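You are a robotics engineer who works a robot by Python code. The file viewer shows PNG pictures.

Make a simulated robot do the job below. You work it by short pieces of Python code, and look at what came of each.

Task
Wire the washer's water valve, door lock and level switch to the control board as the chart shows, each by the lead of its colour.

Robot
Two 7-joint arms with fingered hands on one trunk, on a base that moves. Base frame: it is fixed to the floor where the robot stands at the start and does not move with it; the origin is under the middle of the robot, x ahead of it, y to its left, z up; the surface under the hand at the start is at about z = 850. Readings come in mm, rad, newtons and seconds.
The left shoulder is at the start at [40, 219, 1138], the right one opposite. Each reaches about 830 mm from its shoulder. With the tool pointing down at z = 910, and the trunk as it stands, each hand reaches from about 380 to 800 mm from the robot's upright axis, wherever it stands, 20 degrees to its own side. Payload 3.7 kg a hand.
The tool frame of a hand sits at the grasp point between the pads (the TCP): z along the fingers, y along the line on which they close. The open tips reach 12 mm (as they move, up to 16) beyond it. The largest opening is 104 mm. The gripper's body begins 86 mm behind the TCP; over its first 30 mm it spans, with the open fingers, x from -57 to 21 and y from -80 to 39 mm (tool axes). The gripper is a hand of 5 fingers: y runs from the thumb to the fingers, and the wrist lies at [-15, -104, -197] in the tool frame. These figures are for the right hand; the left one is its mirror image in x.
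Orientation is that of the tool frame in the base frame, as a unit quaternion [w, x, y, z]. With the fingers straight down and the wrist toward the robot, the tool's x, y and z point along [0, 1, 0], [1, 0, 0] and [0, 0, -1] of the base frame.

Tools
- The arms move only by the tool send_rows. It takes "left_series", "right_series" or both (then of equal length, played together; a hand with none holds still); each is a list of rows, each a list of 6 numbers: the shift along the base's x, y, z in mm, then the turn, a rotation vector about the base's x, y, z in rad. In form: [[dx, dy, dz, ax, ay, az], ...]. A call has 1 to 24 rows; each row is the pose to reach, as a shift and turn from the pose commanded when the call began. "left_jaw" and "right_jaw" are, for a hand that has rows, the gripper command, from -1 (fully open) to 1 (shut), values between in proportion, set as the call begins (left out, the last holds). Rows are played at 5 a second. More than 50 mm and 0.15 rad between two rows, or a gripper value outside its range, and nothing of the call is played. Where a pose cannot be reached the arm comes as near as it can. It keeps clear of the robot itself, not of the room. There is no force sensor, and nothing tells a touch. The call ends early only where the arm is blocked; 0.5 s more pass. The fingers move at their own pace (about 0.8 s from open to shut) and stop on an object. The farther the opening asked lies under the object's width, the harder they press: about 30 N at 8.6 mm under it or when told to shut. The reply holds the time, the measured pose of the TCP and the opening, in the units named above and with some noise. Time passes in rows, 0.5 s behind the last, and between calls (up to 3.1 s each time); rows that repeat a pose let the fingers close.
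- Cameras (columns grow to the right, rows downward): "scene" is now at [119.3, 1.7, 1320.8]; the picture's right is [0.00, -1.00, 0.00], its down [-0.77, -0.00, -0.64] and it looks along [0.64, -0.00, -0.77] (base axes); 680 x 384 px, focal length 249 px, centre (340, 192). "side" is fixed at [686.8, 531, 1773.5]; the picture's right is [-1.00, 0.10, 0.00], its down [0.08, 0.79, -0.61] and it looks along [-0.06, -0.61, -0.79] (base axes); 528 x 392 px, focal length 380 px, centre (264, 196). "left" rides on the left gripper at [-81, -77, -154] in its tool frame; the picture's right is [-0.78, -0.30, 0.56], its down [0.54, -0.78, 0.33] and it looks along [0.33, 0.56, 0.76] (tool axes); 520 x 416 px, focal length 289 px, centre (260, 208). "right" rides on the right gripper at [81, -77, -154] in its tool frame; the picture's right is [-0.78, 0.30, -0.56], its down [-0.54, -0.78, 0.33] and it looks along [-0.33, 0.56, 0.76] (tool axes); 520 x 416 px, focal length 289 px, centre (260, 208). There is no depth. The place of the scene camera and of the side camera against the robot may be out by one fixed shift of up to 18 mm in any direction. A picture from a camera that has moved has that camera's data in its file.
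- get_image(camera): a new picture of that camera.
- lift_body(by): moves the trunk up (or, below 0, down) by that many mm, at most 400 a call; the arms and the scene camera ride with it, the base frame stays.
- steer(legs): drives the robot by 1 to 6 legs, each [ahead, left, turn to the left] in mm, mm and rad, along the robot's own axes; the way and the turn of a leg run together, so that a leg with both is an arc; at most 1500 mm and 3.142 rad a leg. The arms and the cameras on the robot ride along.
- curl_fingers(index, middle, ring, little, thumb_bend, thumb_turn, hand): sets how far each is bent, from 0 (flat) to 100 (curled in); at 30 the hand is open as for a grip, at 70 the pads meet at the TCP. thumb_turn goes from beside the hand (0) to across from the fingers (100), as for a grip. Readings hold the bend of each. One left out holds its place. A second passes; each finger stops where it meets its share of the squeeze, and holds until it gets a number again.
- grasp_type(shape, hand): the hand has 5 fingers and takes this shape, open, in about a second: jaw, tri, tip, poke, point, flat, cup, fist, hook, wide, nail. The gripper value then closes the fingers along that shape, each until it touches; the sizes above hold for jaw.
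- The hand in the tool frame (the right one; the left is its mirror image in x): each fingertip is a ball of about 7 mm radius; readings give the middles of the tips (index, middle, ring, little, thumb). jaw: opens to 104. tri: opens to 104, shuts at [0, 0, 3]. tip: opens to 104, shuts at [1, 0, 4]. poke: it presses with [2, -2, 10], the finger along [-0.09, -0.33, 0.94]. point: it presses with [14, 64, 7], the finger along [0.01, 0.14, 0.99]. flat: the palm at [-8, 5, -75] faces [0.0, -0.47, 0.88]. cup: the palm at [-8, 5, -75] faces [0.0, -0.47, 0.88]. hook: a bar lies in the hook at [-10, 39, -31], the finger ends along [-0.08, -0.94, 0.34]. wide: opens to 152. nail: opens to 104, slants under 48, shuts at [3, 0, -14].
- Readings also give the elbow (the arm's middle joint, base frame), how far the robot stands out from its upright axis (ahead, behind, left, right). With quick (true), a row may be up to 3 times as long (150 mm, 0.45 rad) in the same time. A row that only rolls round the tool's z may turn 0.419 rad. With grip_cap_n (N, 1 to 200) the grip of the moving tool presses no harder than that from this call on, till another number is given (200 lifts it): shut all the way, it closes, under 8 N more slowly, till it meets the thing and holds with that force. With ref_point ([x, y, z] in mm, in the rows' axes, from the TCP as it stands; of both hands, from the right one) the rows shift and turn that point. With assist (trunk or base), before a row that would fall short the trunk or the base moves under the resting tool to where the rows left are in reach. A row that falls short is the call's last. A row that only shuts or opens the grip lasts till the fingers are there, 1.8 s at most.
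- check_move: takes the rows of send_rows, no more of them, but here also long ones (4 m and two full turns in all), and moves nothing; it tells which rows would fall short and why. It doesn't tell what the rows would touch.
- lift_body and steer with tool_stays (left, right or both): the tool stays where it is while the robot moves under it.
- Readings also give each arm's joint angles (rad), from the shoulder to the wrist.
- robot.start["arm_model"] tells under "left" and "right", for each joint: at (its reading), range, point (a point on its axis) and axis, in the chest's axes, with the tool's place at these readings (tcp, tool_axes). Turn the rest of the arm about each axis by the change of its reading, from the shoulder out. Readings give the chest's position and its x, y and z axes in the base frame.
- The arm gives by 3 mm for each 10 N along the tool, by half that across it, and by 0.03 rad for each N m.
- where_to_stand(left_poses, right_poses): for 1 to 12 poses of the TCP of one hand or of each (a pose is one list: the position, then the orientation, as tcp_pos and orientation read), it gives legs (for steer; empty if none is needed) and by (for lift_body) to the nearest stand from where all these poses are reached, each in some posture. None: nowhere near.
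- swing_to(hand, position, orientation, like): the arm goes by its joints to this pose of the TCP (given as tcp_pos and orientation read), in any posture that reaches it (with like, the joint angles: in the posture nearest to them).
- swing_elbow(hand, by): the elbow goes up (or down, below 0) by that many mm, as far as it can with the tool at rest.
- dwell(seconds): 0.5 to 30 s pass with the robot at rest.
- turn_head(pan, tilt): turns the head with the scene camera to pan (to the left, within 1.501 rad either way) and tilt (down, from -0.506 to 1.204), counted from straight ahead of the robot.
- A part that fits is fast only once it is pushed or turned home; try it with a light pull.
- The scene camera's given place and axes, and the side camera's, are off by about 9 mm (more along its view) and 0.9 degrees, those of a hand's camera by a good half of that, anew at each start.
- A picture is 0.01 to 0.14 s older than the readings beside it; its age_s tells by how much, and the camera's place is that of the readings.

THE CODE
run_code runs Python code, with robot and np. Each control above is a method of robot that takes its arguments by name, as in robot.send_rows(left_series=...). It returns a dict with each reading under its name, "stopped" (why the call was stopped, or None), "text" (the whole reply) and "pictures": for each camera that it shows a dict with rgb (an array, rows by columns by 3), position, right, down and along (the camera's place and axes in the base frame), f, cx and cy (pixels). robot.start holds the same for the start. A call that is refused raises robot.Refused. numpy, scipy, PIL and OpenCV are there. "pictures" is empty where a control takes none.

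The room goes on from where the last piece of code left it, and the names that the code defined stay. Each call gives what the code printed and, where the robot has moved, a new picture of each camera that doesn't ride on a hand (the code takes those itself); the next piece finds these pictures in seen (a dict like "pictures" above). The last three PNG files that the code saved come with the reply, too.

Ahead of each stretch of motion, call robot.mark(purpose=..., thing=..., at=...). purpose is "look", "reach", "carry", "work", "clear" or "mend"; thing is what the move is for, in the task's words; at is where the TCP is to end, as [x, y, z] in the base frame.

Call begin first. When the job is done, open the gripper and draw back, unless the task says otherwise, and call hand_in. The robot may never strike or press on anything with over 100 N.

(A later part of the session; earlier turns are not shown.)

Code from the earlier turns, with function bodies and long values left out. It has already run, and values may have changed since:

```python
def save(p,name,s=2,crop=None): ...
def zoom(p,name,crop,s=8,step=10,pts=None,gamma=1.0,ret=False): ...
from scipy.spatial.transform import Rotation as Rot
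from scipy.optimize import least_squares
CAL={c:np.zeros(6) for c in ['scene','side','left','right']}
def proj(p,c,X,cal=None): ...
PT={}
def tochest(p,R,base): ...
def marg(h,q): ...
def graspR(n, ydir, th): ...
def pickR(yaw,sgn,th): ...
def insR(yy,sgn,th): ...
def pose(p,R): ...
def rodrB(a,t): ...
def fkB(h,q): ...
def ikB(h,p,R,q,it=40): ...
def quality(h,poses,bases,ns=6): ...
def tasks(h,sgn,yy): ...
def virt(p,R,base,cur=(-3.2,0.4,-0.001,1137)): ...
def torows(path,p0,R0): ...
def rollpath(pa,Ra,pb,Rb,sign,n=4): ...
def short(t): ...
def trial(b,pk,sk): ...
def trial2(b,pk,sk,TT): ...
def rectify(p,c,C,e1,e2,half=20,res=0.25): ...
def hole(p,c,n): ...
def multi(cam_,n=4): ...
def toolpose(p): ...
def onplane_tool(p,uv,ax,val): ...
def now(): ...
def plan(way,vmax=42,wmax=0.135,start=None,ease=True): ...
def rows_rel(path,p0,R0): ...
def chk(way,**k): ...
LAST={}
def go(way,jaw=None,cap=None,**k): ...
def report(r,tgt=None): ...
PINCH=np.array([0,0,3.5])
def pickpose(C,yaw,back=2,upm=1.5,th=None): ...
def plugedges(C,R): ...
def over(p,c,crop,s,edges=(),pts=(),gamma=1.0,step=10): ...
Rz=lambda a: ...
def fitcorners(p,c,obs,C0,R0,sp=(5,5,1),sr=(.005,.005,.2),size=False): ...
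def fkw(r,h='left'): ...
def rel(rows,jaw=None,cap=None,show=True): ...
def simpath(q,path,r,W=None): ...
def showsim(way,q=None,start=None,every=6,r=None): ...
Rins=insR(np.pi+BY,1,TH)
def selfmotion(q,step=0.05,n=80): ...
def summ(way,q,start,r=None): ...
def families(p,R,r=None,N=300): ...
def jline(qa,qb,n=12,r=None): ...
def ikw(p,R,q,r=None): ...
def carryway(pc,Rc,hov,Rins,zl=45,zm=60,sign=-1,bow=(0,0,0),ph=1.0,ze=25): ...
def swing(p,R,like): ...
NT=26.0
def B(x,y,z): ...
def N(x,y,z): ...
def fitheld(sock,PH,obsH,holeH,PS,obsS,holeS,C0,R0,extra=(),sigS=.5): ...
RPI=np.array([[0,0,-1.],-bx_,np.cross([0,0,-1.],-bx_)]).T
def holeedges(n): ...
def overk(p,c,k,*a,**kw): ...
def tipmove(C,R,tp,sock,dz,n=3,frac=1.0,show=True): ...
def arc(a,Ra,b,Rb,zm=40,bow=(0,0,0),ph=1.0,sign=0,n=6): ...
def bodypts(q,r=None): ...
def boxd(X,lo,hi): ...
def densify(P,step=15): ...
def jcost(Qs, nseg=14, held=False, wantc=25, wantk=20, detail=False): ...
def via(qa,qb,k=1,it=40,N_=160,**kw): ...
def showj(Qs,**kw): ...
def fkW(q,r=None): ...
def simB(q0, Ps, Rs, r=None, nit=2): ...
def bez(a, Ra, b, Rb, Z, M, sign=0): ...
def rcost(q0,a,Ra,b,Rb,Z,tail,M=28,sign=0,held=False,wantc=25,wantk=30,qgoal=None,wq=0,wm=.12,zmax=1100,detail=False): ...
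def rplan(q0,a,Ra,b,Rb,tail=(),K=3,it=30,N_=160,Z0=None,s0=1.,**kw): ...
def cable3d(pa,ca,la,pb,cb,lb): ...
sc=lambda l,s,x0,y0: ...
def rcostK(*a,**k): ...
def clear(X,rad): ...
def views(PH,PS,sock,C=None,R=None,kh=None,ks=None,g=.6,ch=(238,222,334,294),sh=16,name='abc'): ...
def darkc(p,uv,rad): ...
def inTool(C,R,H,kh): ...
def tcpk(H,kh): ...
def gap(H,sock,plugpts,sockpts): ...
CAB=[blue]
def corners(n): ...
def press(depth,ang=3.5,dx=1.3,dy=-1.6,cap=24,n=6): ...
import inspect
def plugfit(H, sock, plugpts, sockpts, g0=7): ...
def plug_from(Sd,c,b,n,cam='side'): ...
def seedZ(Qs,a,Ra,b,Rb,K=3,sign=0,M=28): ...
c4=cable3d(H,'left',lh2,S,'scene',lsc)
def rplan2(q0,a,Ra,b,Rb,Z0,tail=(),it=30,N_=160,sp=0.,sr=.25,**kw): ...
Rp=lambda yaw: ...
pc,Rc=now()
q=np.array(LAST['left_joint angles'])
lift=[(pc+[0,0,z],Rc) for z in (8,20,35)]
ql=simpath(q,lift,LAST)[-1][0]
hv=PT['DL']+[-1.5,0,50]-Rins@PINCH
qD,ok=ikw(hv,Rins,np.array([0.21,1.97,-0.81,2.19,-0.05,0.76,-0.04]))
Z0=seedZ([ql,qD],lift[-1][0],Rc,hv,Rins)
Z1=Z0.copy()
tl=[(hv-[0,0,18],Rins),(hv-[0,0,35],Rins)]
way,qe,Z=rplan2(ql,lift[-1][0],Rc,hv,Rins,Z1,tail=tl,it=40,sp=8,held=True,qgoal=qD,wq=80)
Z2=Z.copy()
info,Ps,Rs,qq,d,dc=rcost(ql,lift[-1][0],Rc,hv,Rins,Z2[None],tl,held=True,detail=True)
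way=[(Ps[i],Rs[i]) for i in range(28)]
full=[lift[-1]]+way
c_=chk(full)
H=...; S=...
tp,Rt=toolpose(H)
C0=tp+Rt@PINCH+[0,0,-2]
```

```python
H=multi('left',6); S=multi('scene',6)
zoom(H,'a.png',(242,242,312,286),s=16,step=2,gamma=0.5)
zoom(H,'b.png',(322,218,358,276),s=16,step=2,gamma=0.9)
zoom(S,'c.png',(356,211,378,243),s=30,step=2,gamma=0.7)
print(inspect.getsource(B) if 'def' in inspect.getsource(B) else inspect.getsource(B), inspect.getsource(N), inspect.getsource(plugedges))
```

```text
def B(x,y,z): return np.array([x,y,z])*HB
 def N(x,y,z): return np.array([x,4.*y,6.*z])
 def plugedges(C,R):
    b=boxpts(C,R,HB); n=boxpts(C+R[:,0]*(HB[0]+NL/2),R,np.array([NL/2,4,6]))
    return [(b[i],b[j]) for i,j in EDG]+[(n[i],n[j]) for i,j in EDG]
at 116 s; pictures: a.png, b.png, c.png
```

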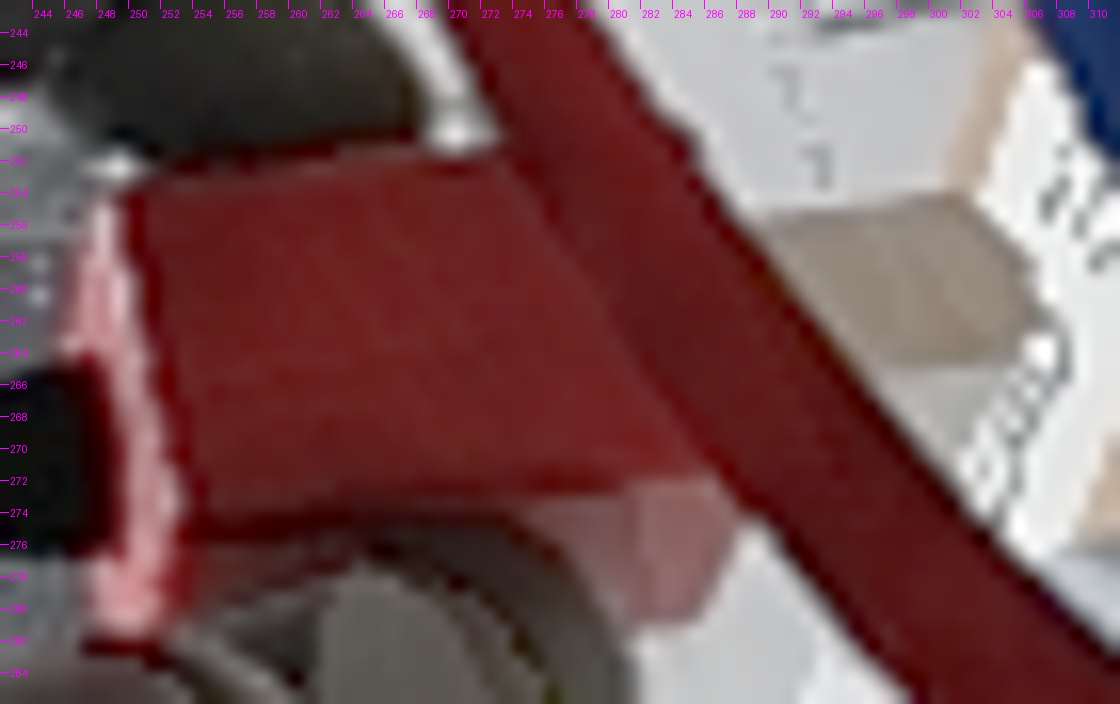

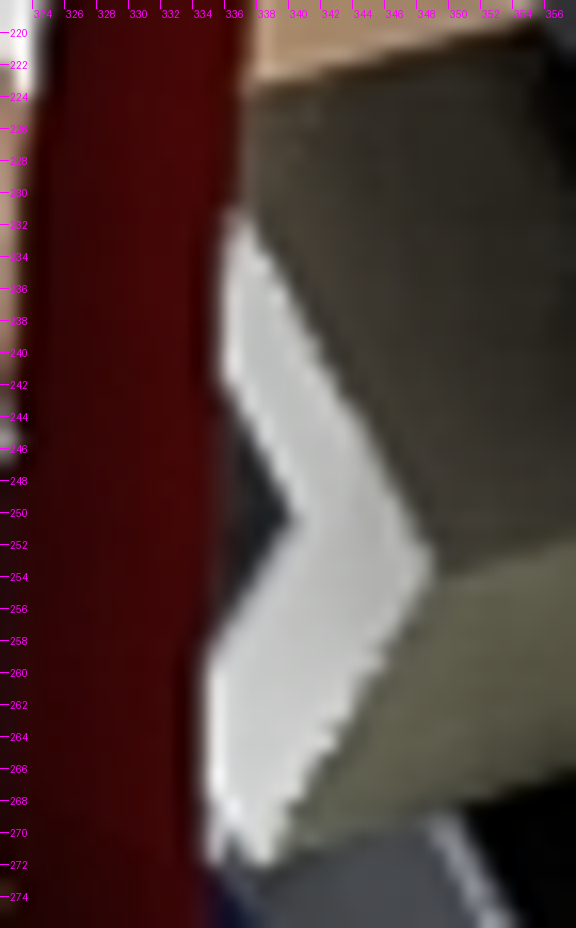

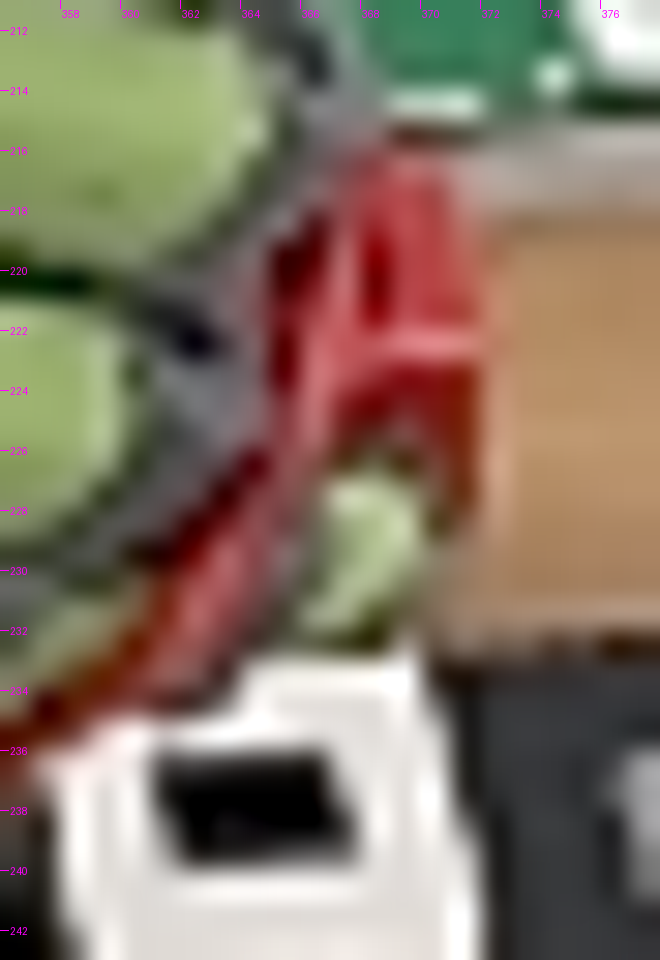

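```python
def fitE(sock,PH,obsH,edH,holeH,PS,obsS,edS,holeS,C0,R0,extra=(),sk=1.2,k0=(0,0,0)):
    Sx=PT[sock]
    def cal(c,d):
        k=CAL[c].copy(); k[:3]+=d; return k
    def ld(a,b,uv):
        d=(b-a)/np.linalg.norm(b-a); return (d[0]*(uv[1]-a[1])-d[1]*(uv[0]-a[0]))
    def res(x):
        C=C0+x[:3]; R=Rot.from_rotvec(x[3:6]).as_matrix()@R0; r=[]
        kh=cal('left',x[6:9]); ks=cal('scene',x[9:12])
        for m,uv,s in obsH: r+=list((proj(PH,'left',C+R@m,kh)-uv)/s)
        for m1,m2,uv,s in edH: r.append(ld(proj(PH,'left',C+R@m1,kh),proj(PH,'left',C+R@m2,kh),uv)/s)
        if holeH is not None: r+=list((proj(PH,'left',Sx,kh)-holeH)/.25)
        for n,uv in extra: r+=list((proj(PH,'left',PT[n],kh)-uv)/.6)
        for m,uv,s in obsS: r+=list((proj(PS,'scene',C+R@m,ks)-uv)/s)
        for m1,m2,uv,s in edS: r.append(ld(proj(PS,'scene',C+R@m1,ks),proj(PS,'scene',C+R@m2,ks),uv)/s)
        if holeS is not None: r+=list((proj(PS,'scene',Sx,ks)-holeS)/.2)
        return np.r_[r,x[:3]/2.5,x[3:6]/.25,(x[6:9]-k0)/sk,x[9:12]/1.0]
    o=least_squares(res,np.zeros(12),loss='soft_l1',f_scale=1.5); x=o.x
    C=C0+x[:3]; R=Rot.from_rotvec(x[3:6]).as_matrix()@R0
    cov=np.linalg.inv(o.jac.T@o.jac); a=R[:,0]*NT; Jt=np.c_[np.eye(3),-np.array([[0,-a[2],a[1]],[a[2],0,-a[0]],[-a[1],a[0],0]])]
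    print('tip-socket',C+a-Sx,'sd',np.sqrt(np.diag(Jt@cov[:6,:6]@Jt.T)),'rot to fix',np.degrees(Rot.from_matrix(RPI@R.T).as_rotvec()),'sd',np.degrees(np.sqrt(np.diag(cov)[3:6])),'camoff',x[6:12])
    print('res',o.fun[:-12])
    return C,R,cal('left',x[6:9]),cal('scene',x[9:12])
tp,Rt=toolpose(H); C0=tp+Rt@PINCH+[0,0,-2]
obsH=[(B(-1,1,1),(249.0,253.6),.4),(B(-1,-1,1),(253.6,275.3),.5),(B(1,-1,-1),(285.8,280.7),.5)]
edH=[(B(-1,1,1),B(1,1,1),(271,251.5),.4),(B(-1,-1,1),B(1,-1,1),(280,272.4),.4),(B(-1,-1,1),B(1,-1,1),(286,271.7),.4),(B(1,-1,-1),B(1,-1,1),(288,275.3),.5),
     (N(13,1,1),N(24,1,1),(290,255.5),.3),(N(13,1,1),N(24,1,1),(301.5,254.0),.3),(N(13,-1,1),N(24,-1,1),(297.5,265.3),.3),(N(13,-1,1),N(24,-1,1),(305,264.5),.3)]
obsS=[(B(-1,1,-1),(372.2,222.4),.4),(B(-1,-1,-1),(370.8,215.6),.5)]
edS=[(B(-1,1,-1),B(1,1,-1),(371.8,227.5),.3)]
C,Rq,kh,ks=fitE('DL',H,obsH,edH,(335.3,248.6),S,obsS,edS,(364.3,237.9),C0,RPI,extra=[('DLpp',(349,253.7)),('DLpm',(338.7,272.3))])
views(H,S,'DL',C,Rq,kh,ks,ch=(238,222,358,290),name='c')
print(tcpk(H,kh),tp, Rt.T@(C-tcpk(H,kh)))
```

```text
tip-socket [ 3.09 -2.39 24.46] sd [0.37 0.72 0.41] rot to fix [4.3  5.59 2.03] sd [1.09 0.63 1.23] camoff [-1.91 -2.9   1.51 -0.02 -0.19  0.07]
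res [ 0.6   1.69 -0.3   0.27 -0.57 -0.72  0.02  2.    2.42 -0.35  0.26  0.36 -1.65 -0.77  0.19 -0.29  0.19  0.48 -1.63 -0.33 -0.04 -0.24  0.11  0.39
 -0.37  0.23 -0.09]
(238, 222, 358, 290) (346, 209, 382, 251)
[ 340.91 -125.8   956.97] [ 344.58 -126.14  956.1 ] [-0.26 -3.56  5.89]
at 116 s; pictures: c.png
```

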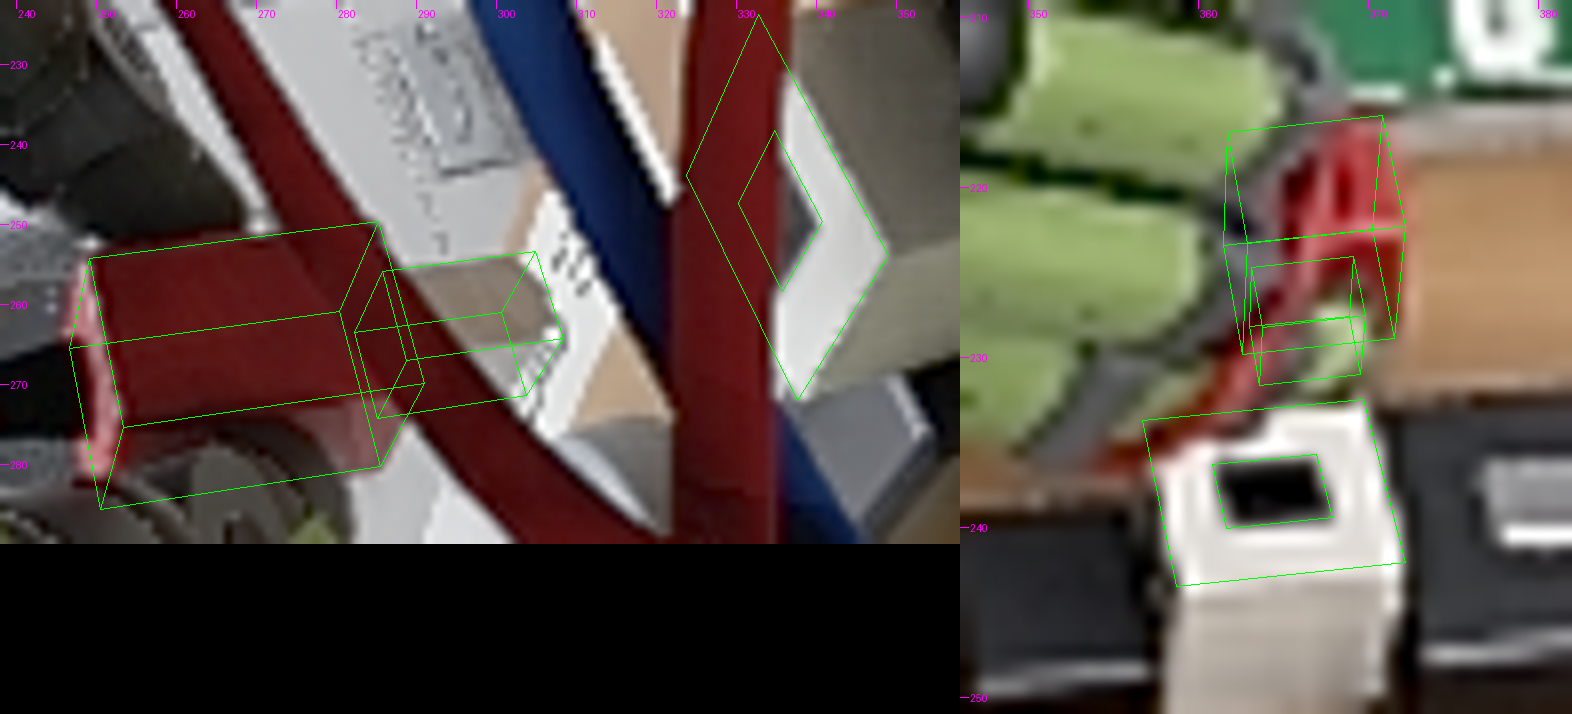

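```python
tpk=tcpk(H,kh)
C,Rq=tipmove(C,Rq,tpk,'DL',3.0,n=4)
H=multi('left',4); S=multi('scene',4)
zoom(H,'a.png',(240,218,340,290),s=11,step=5,gamma=0.5)
zoom(S,'b.png',(350,214,380,248),s=28,step=2,gamma=0.7)
save(H,'c.png',2)
```

```text
tcp [ 341.76 -125.43  934.48] | read [341.1, -126.5, 936.3] w 12.7 q [0.45, 1.911, -0.937, 2.185, -0.206, 0.829, 0.269] elbow [381.0, 257.7, 1225.6] tips [-0.9, 11.0, 3.3] [0.2, -14.7, 1.8] chest [-60.6, -19.6, 1137.1] t 120.5
at 121 s; pictures: scene, side, a.png, b.png, c.png
```

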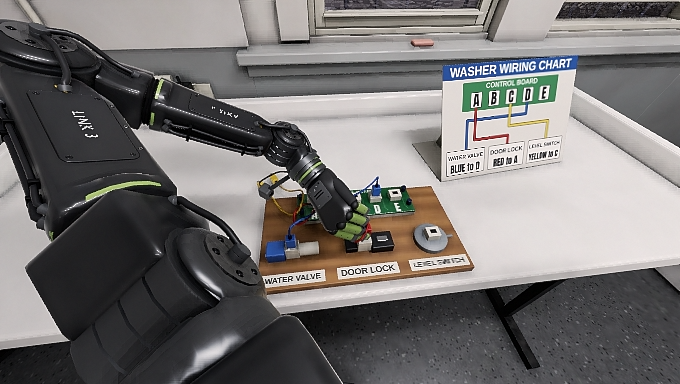

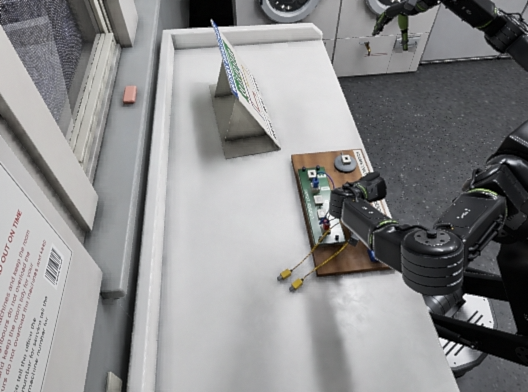

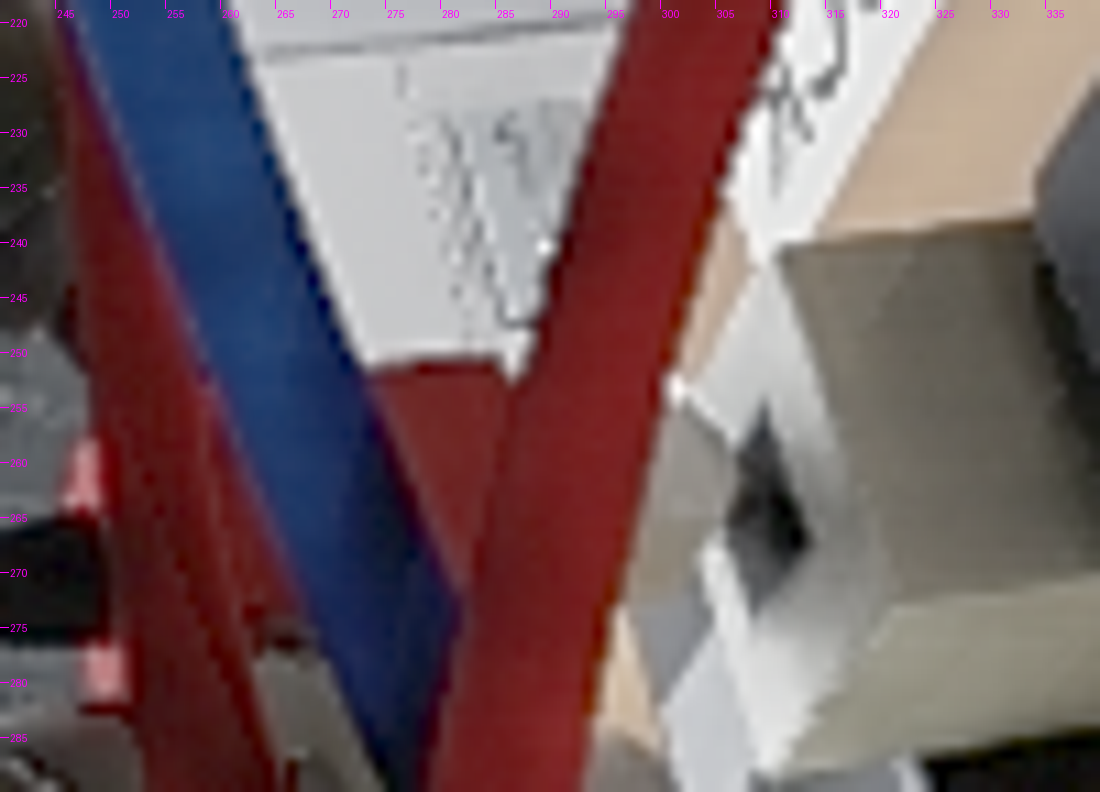

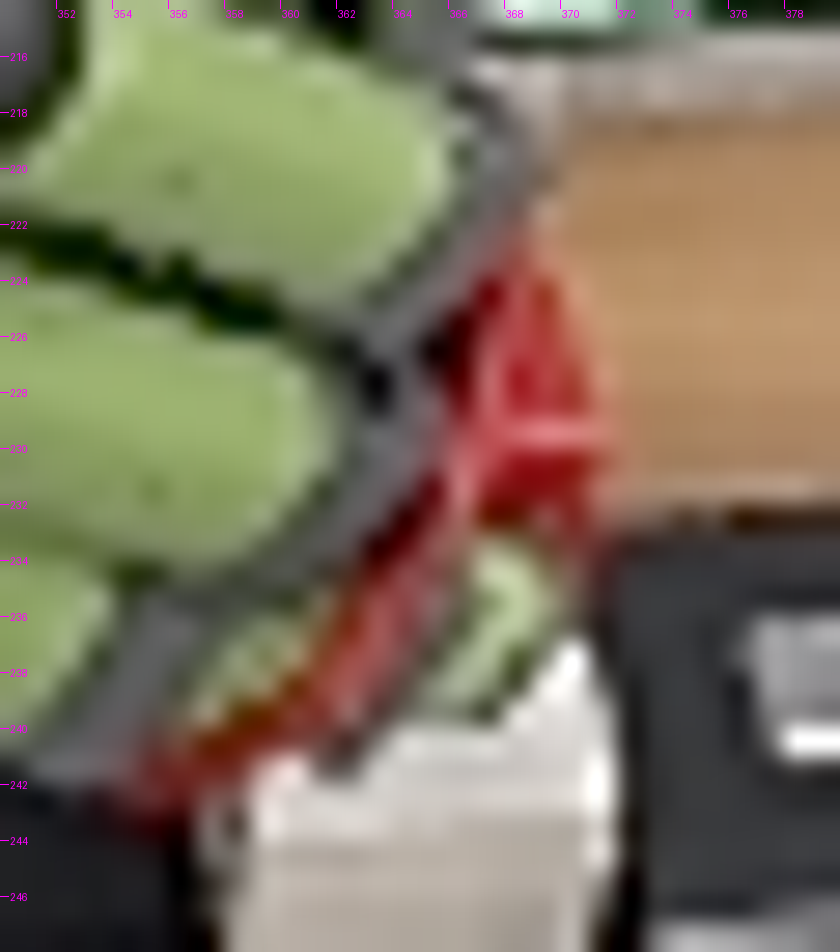

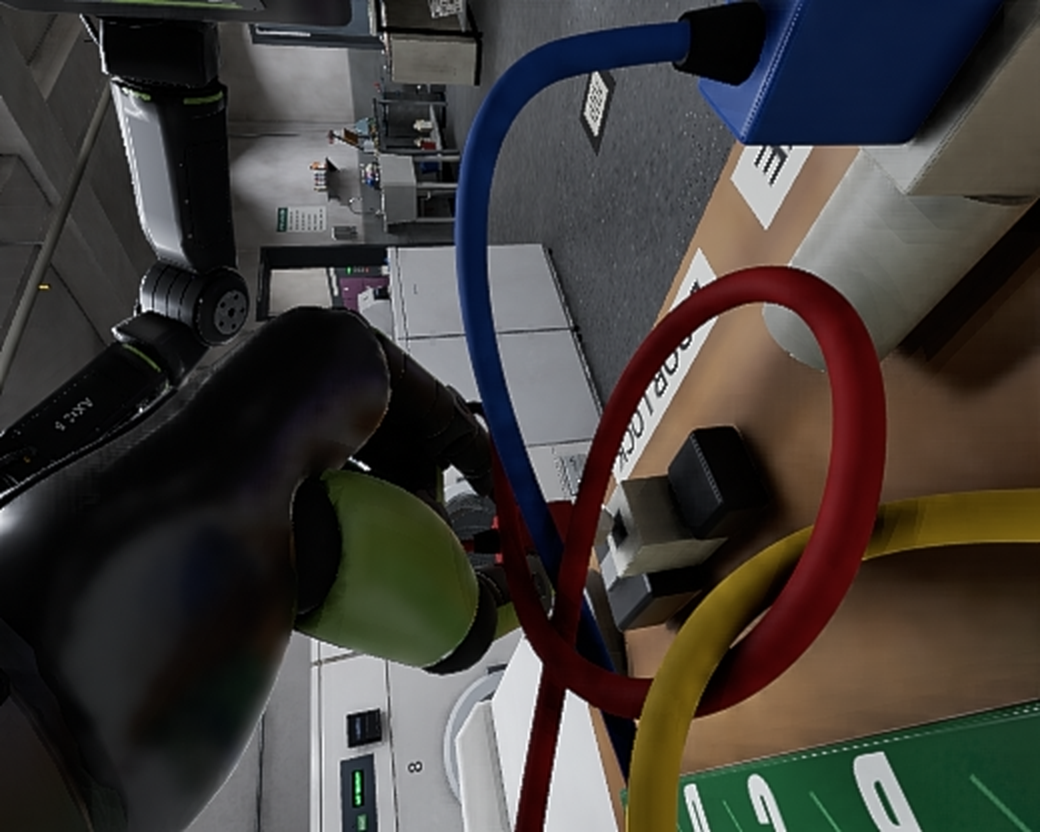

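```python
Cp,Rp_=C.copy(),Rq.copy()
zoom(H,'a.png',(278,238,326,292),s=18,step=2,gamma=0.7)
obsH=[(B(1,1,1),(285.4,250.0),.4)]
edH=[(B(-1,1,1),B(1,1,1),(274,251.4),.4),(N(13,1,1),N(24,1,1),(301.3,254.7),.4),(N(13,-1,1),N(24,-1,1),(300,265.3),.4),(N(13,-1,1),N(24,-1,1),(304,264.8),.4),
     (B(-1,-1,1),B(-1,1,1),(249.3,260),.6)]
obsS=[(B(-1,1,-1),(371.3,229.5),.4)]
edS=[(B(-1,1,-1),B(1,1,-1),(371.2,233),.4)]
def fitE2(*a,**k):
    return fitE(*a,**k)
C,Rq,kh,ks=fitE('DL',H,obsH,edH,(309.0,264.2),S,obsS,edS,None,Cp,Rp_,extra=[('DLmp',(310.5,240.3)),('DLpp',(321,273)),('DLpm',(310.5,288.5))])
print(np.degrees(Rot.from_matrix(Rq@Rp_.T).as_rotvec()))
views(H,S,'DL',C,Rq,kh,ks,ch=(238,228,338,296),name='c')
tp,Rt=toolpose(H); print(tcpk(H,kh),tp, Rt.T@(C-tcpk(H,kh)))
```

```text
tip-socket [-0.4   1.6   3.13] sd [1.18 2.11 0.48] rot to fix [-3.07  1.78 -5.02] sd [3.68 2.07 4.46] camoff [-2.68 -2.2   0.53  0.2  -0.84  0.08]
res [-0.43 -0.12  0.22  0.63 -0.48 -0.42 -0.85  1.24  0.89 -1.5  -1.67 -0.53 -0.76 -2.44 -0.16  1.27 -0.34 -1.07]
[ 3.07 -1.78  5.02]
(238, 228, 338, 296) (346, 209, 382, 251)
[ 339.23 -124.96  936.73] [ 341.85 -125.41  934.45] [ 0.01 -3.79  6.58]
at 121 s; pictures: a.png, c.png
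```

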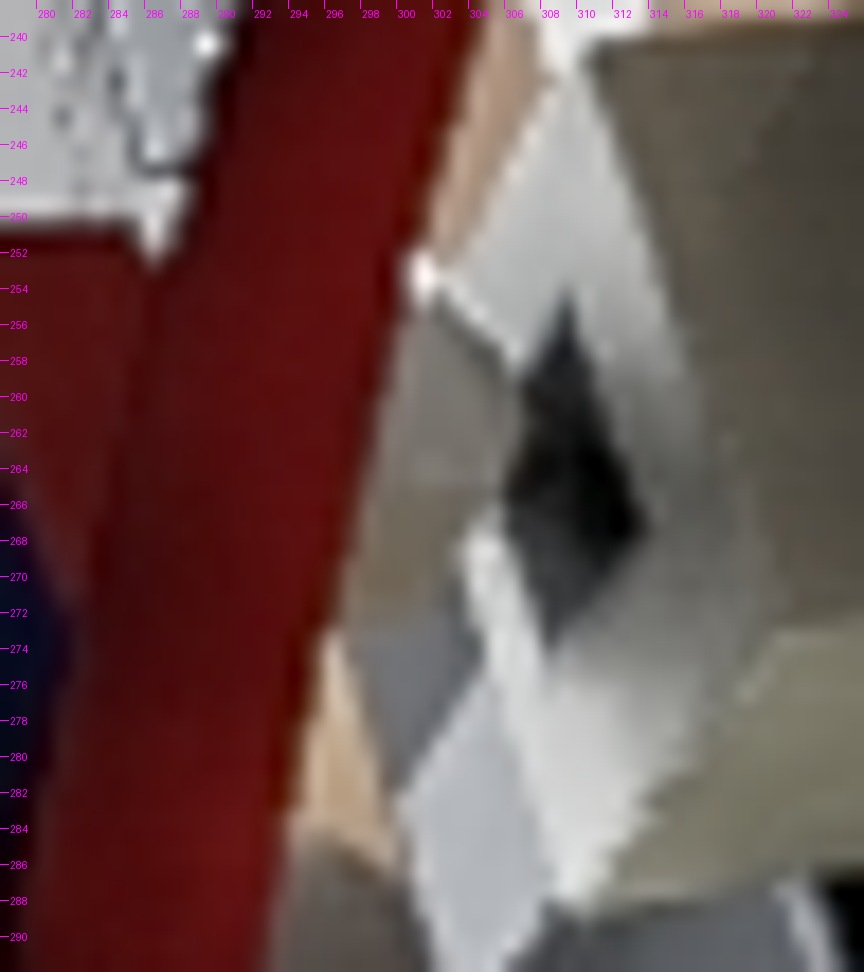

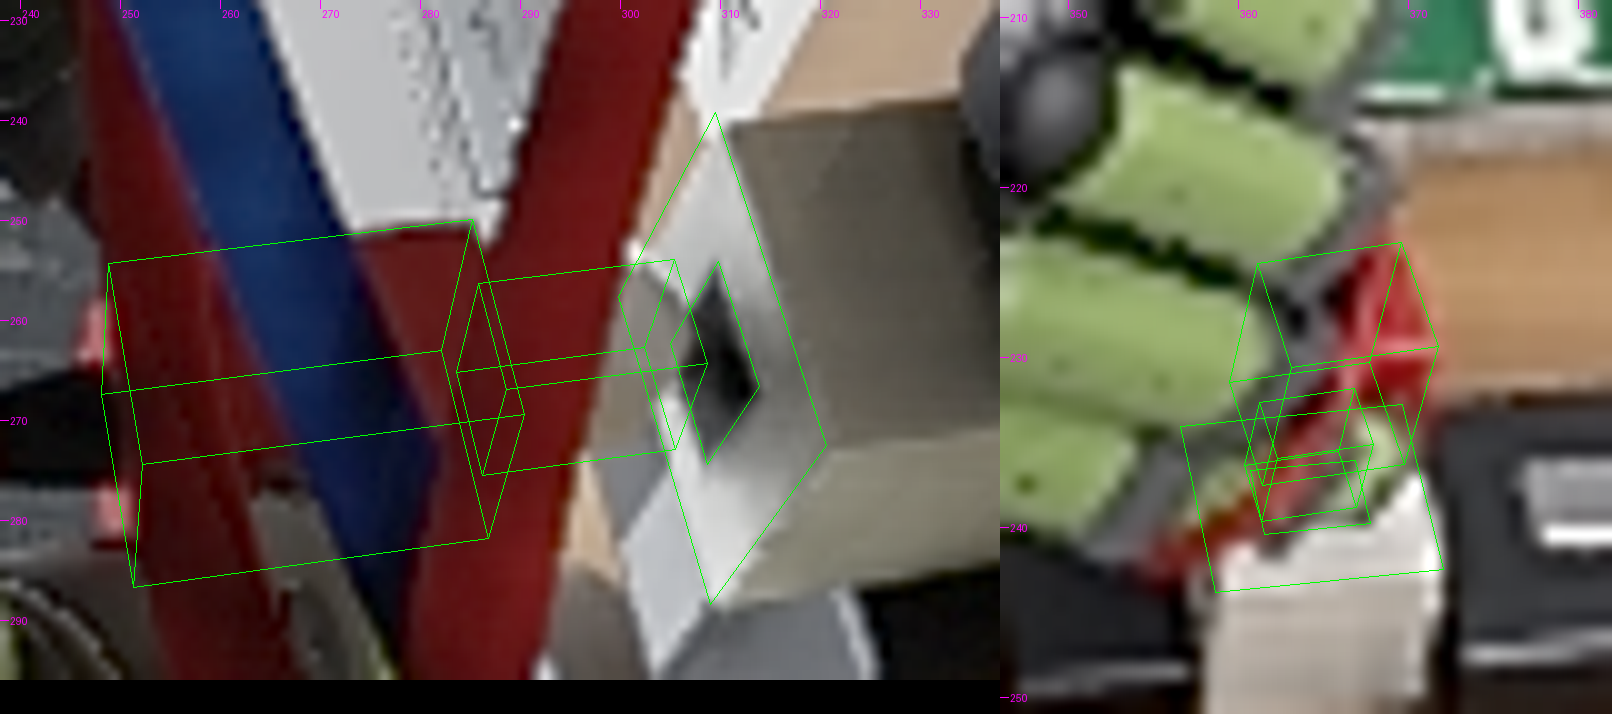

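```python
obsH=[(B(1,1,1),(285.4,250.0),.4),(B(-1,1,1),(249.0,253.6),.5),(B(-1,-1,1),(253.6,275.3),.6),(B(1,-1,-1),(285.8,280.7),.6)]
edH=[(B(-1,1,1),B(1,1,1),(274,251.4),.4),(N(13,1,1),N(24,1,1),(301.3,254.5),.4),(N(13,-1,1),N(24,-1,1),(300,265.1),.4),(N(13,-1,1),N(24,-1,1),(304,264.7),.4),
     (N(13,-1,-1),N(24,-1,-1),(298.5,273.2),.4),
     (B(-1,-1,1),B(1,-1,1),(280,272.4),.6),(B(-1,-1,1),B(1,-1,1),(286,271.7),.6),(B(1,-1,-1),B(1,-1,1),(288,275.3),.5),(N(13,1,1),N(24,1,1),(290,255.5),.4),
     (B(-1,-1,-1),B(-1,1,-1),(245.8,262),.6)]
C,Rq,kh,ks=fitE('DL',H,obsH,edH,(309.0,264.2),S,obsS,edS,(364.3,237.9),Cp,Rp_,extra=[('DLmp',(310.5,240.3)),('DLpp',(321,273)),('DLpm',(310.5,288.5))],k0=(-1.8,-2.2,2.0))
views(H,S,'DL',C,Rq,kh,ks,ch=(238,228,338,296),name='c')
tp,Rt=toolpose(H); print(tcpk(H,kh),tp, Rt.T@(C-tcpk(H,kh)))
```

```text
tip-socket [-1.7  -0.56  2.96] sd [0.39 0.82 0.34] rot to fix [ 0.63 -0.03 -0.68] sd [1.06 0.62 1.23] camoff [-2.43 -1.93  2.02  0.1  -0.26  0.  ]
res [-0.03 -0.37  0.48  1.22 -0.33 -0.07 -0.61  0.21  0.43  0.6  -1.47 -1.12  1.    1.32  1.53 -0.56 -0.44 -0.16  1.3   0.97 -1.47 -1.96 -0.35 -0.61
 -2.42  0.17  0.63 -0.62 -0.61  0.02  0.25]
(238, 228, 338, 296) (346, 209, 382, 251)
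[ 338.71 -126.29  936.2 ] [ 341.85 -125.41  934.45] [-0.29 -3.78  5.66]
at 121 s; pictures: c.png
```

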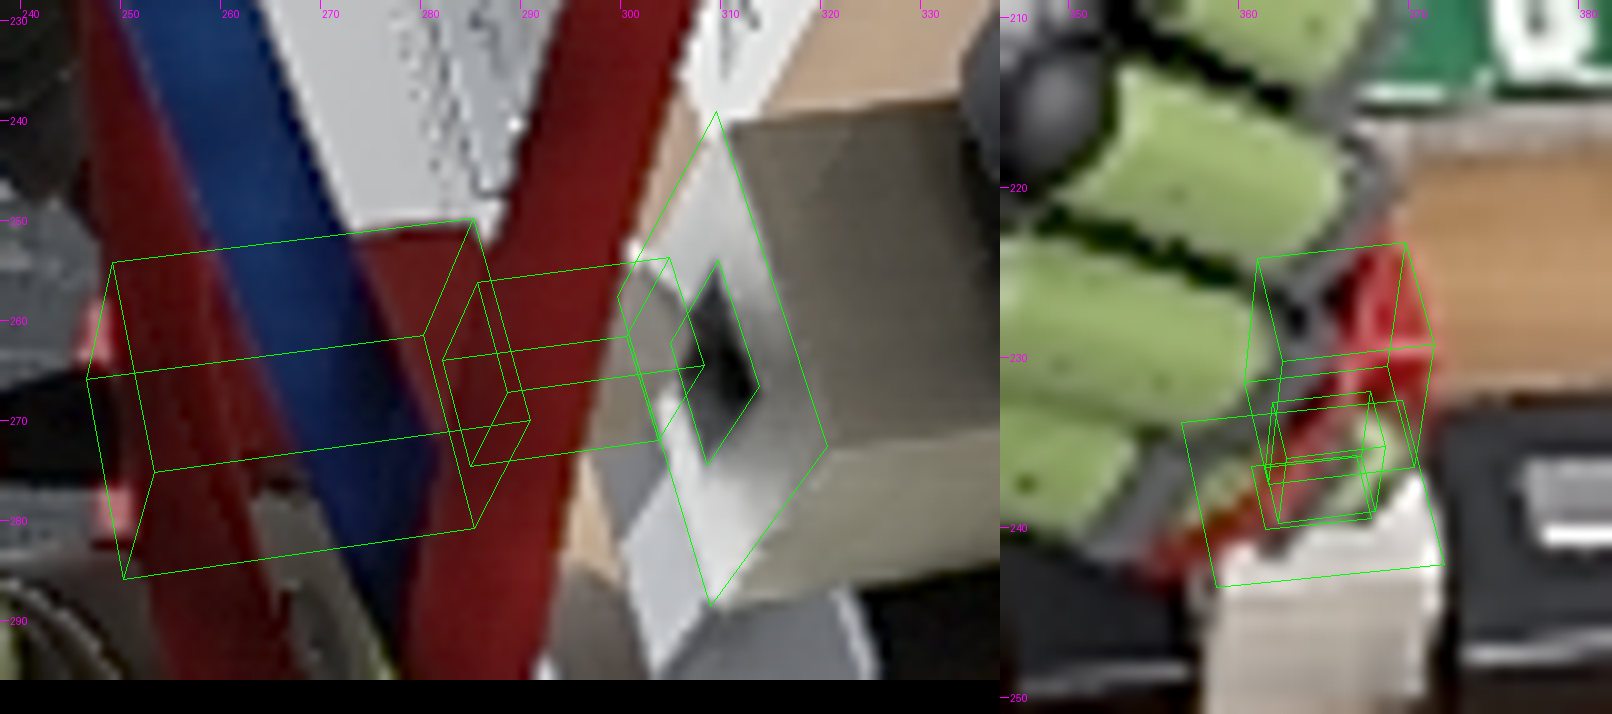

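```python
rel([[1.2,0.4,-1.0,0.005,0,-0.006],[1.5,0.4,-3.5,0.01,0,-0.012],[1.5,0.4,-6.5,0.01,0,-0.012],[1.5,0.3,-9.5,0.01,0,-0.012],[1.5,0.3,-10,0.01,0,-0.012]])
H=multi('left',3); S=multi('scene',3)
zoom(H,'a.png',(240,218,340,300),s=11,step=5,gamma=0.5)
zoom(S,'b.png',(350,214,380,248),s=28,step=2,gamma=0.7)
```

```text
tcp [ 343.3  -125.36  926.31] | read [344.4, -124.8, 926.7] w 12.7 q [0.422, 1.885, -0.923, 2.161, -0.237, 0.838, 0.284] elbow [384.0, 255.5, 1218.9] tips [-0.9, 11.0, 3.3] [1.0, -13.5, 1.8] chest [-59.9, -19.9, 1137.2] t 126.0
at 126 s; pictures: scene, side, a.png, b.png
```

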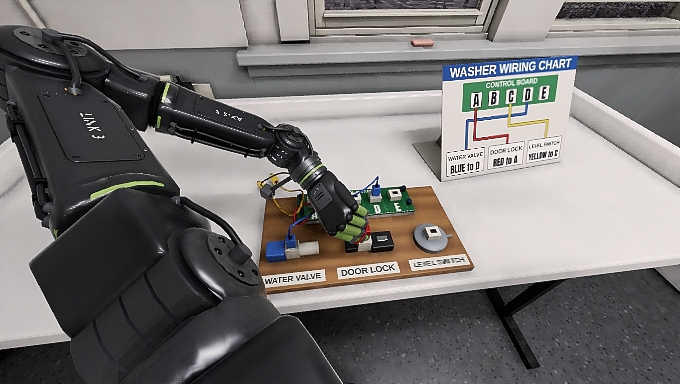

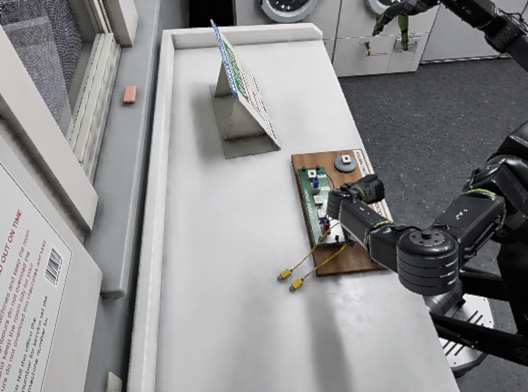

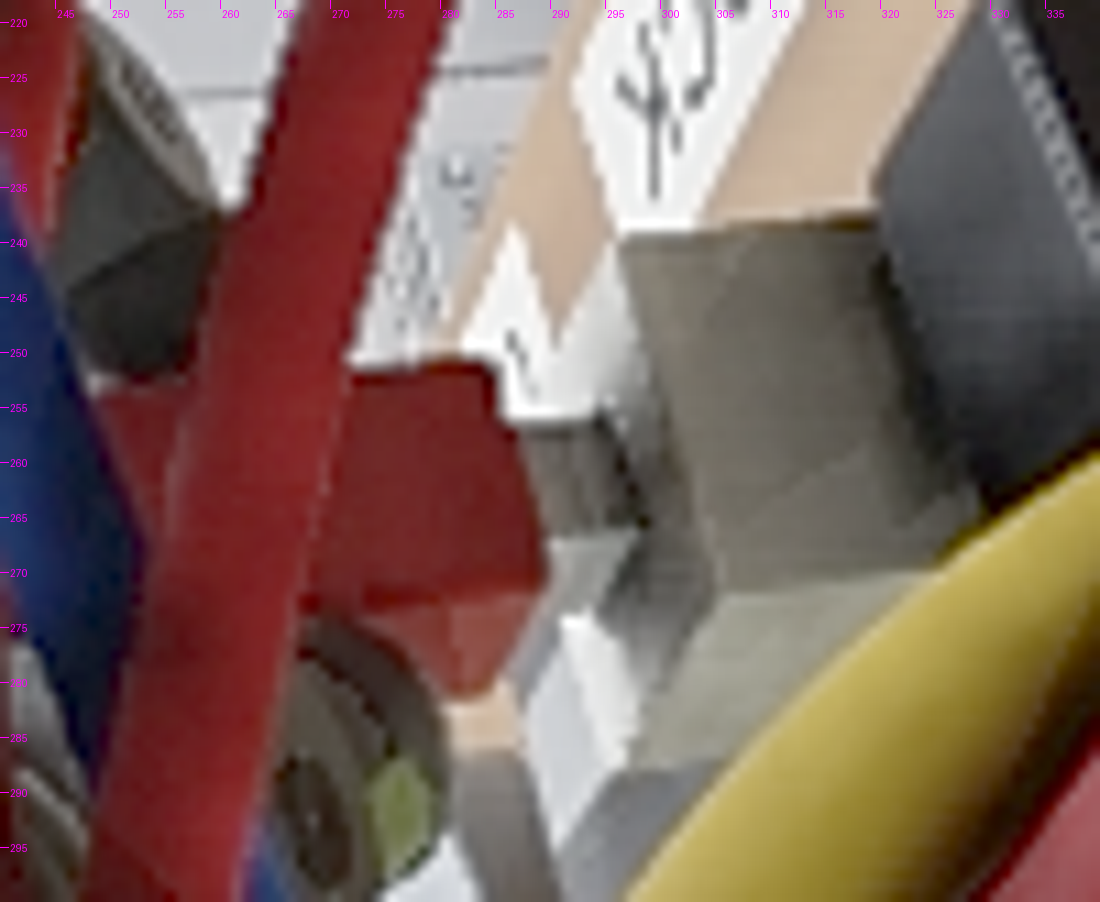

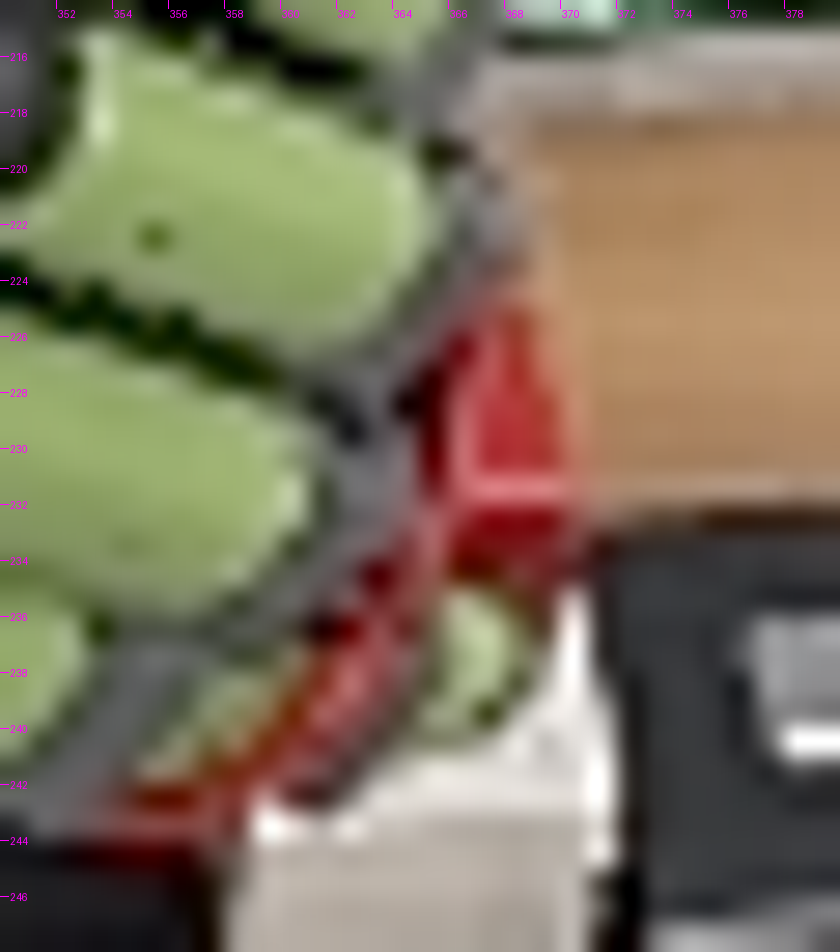

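```python
def presswig(depth=17,n=13,r=2.0,cx=1.3,cy=-2.8,ang=2.0,cap=20,turns=1.25,n0=4):
    rows=[]
    for i in range(n):
        t=(i+1)/n
        z=-depth*(0.55*min(1,(i+1)/n0)+0.45*max(0,(i+1-n0)/(n-n0)))
        s=min(1,(i+1)/(n0+1)); u=max(0,(i+1-n0)/(n-n0)); rr=r*np.sin(np.pi*min(1,u))**.45 if 0<u<1 else 0
        a=2*np.pi*turns*u-np.pi/2
        x=rr*np.cos(a); y=rr*np.sin(a)
        rows.append([cx*s+x,cy*s+y,z,0,np.radians(ang*s+1.1*x),0])
    return rel(rows,jaw=1,cap=cap)
robot.mark(purpose='work',thing='red lead plug into the door lock',at=[344.,-126.,918.])
presswig(depth=16.5)
H=multi('left',3); S=multi('scene',3)
zoom(H,'a.png',(240,218,340,300),s=11,step=5,gamma=0.5)
zoom(S,'b.png',(350,214,380,248),s=28,step=2,gamma=0.7)
```

```text
tcp [ 343.9  -124.83  916.09] | read [344.4, -126.7, 917.3] w 11.2 q [0.41, 1.845, -0.941, 2.124, -0.223, 0.853, 0.257] elbow [391.8, 252.4, 1207.4] tips [-0.9, 11.0, 3.3] [4.0, -13.1, 1.9] chest [-60.4, -19.3, 1137.2] t 128.9
at 129 s; pictures: scene, side, a.png, b.png
```

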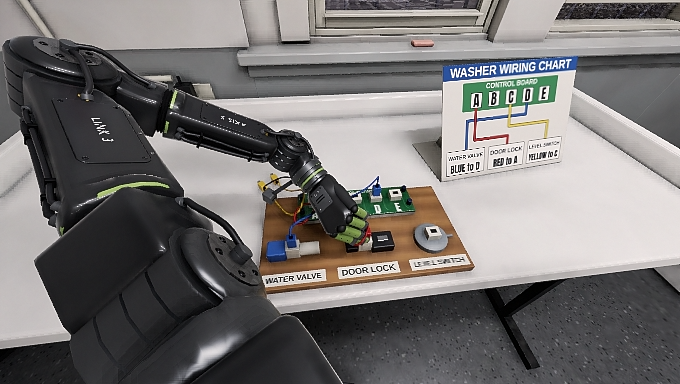

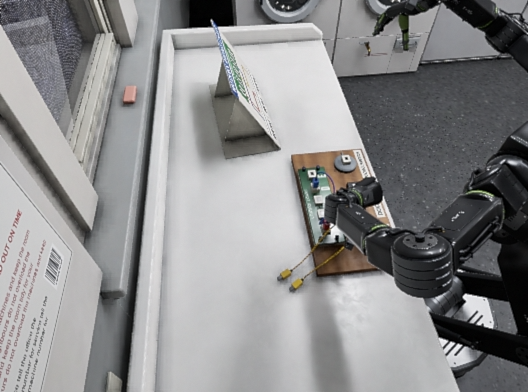

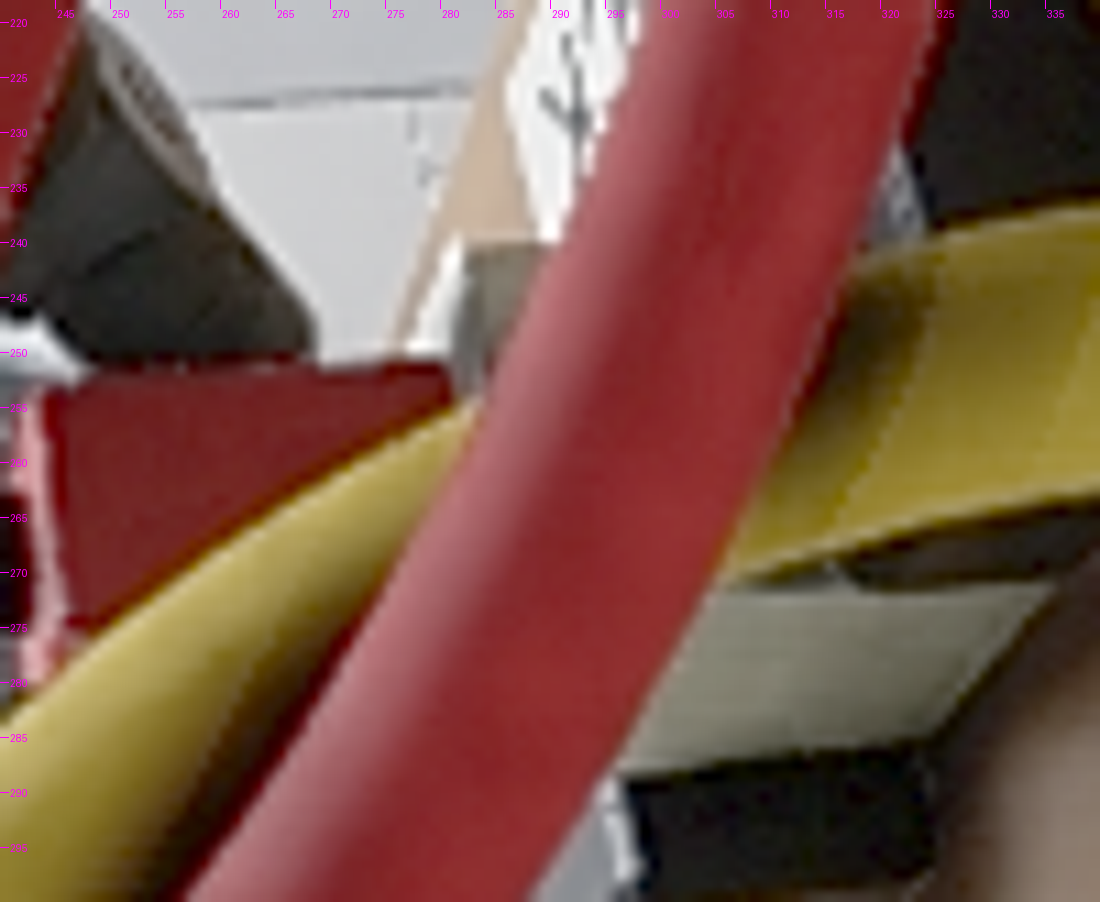

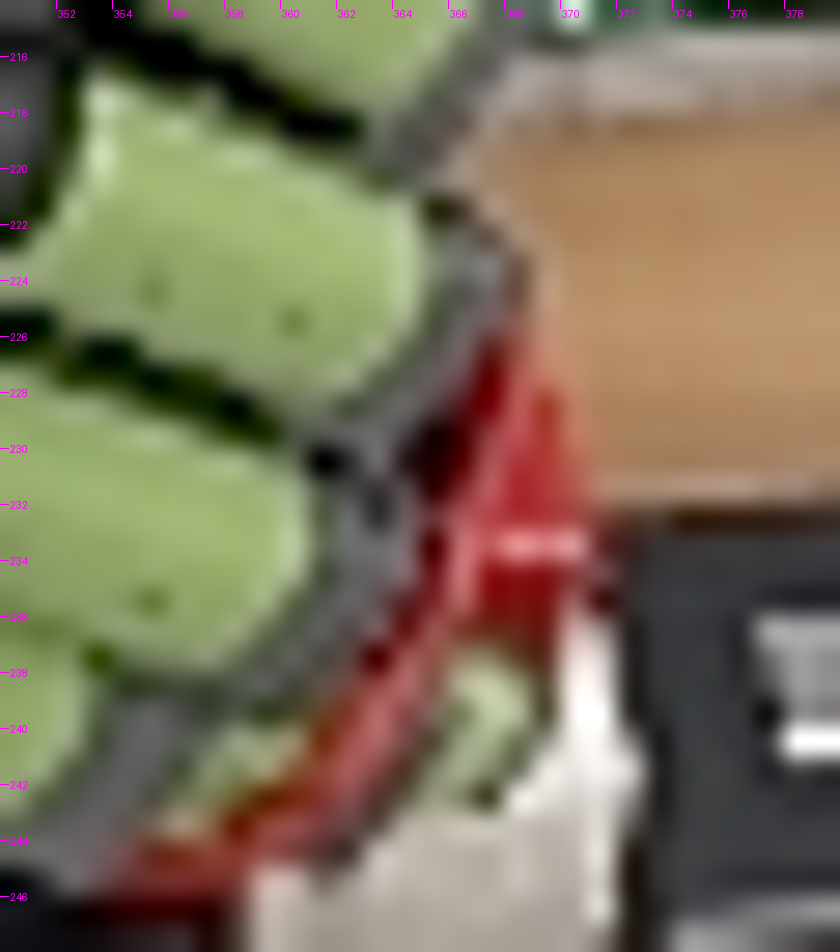

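```python
zoom(H,'a.png',(268,230,300,262),s=28,step=2,gamma=0.6)
gap(H,'DL',[(B(1,1,1),(281.0,250.9)),(B(-1,1,1),(243.5,253.0)),(B(-1,-1,1),(246.3,275.0))],[((-1,1),(282.0,240.0))])
save(H,'b.png',2)
```

```text
DL gap 1.03 [-1.52 -1.43  4.14  1.03  0.01  0.07] [-1.17 -1.66  0.06  1.63  1.01  0.04  0.02 -0.04 -0.01  0.13  0.82  0.02  0.18]
at 129 s; pictures: a.png, b.png
```

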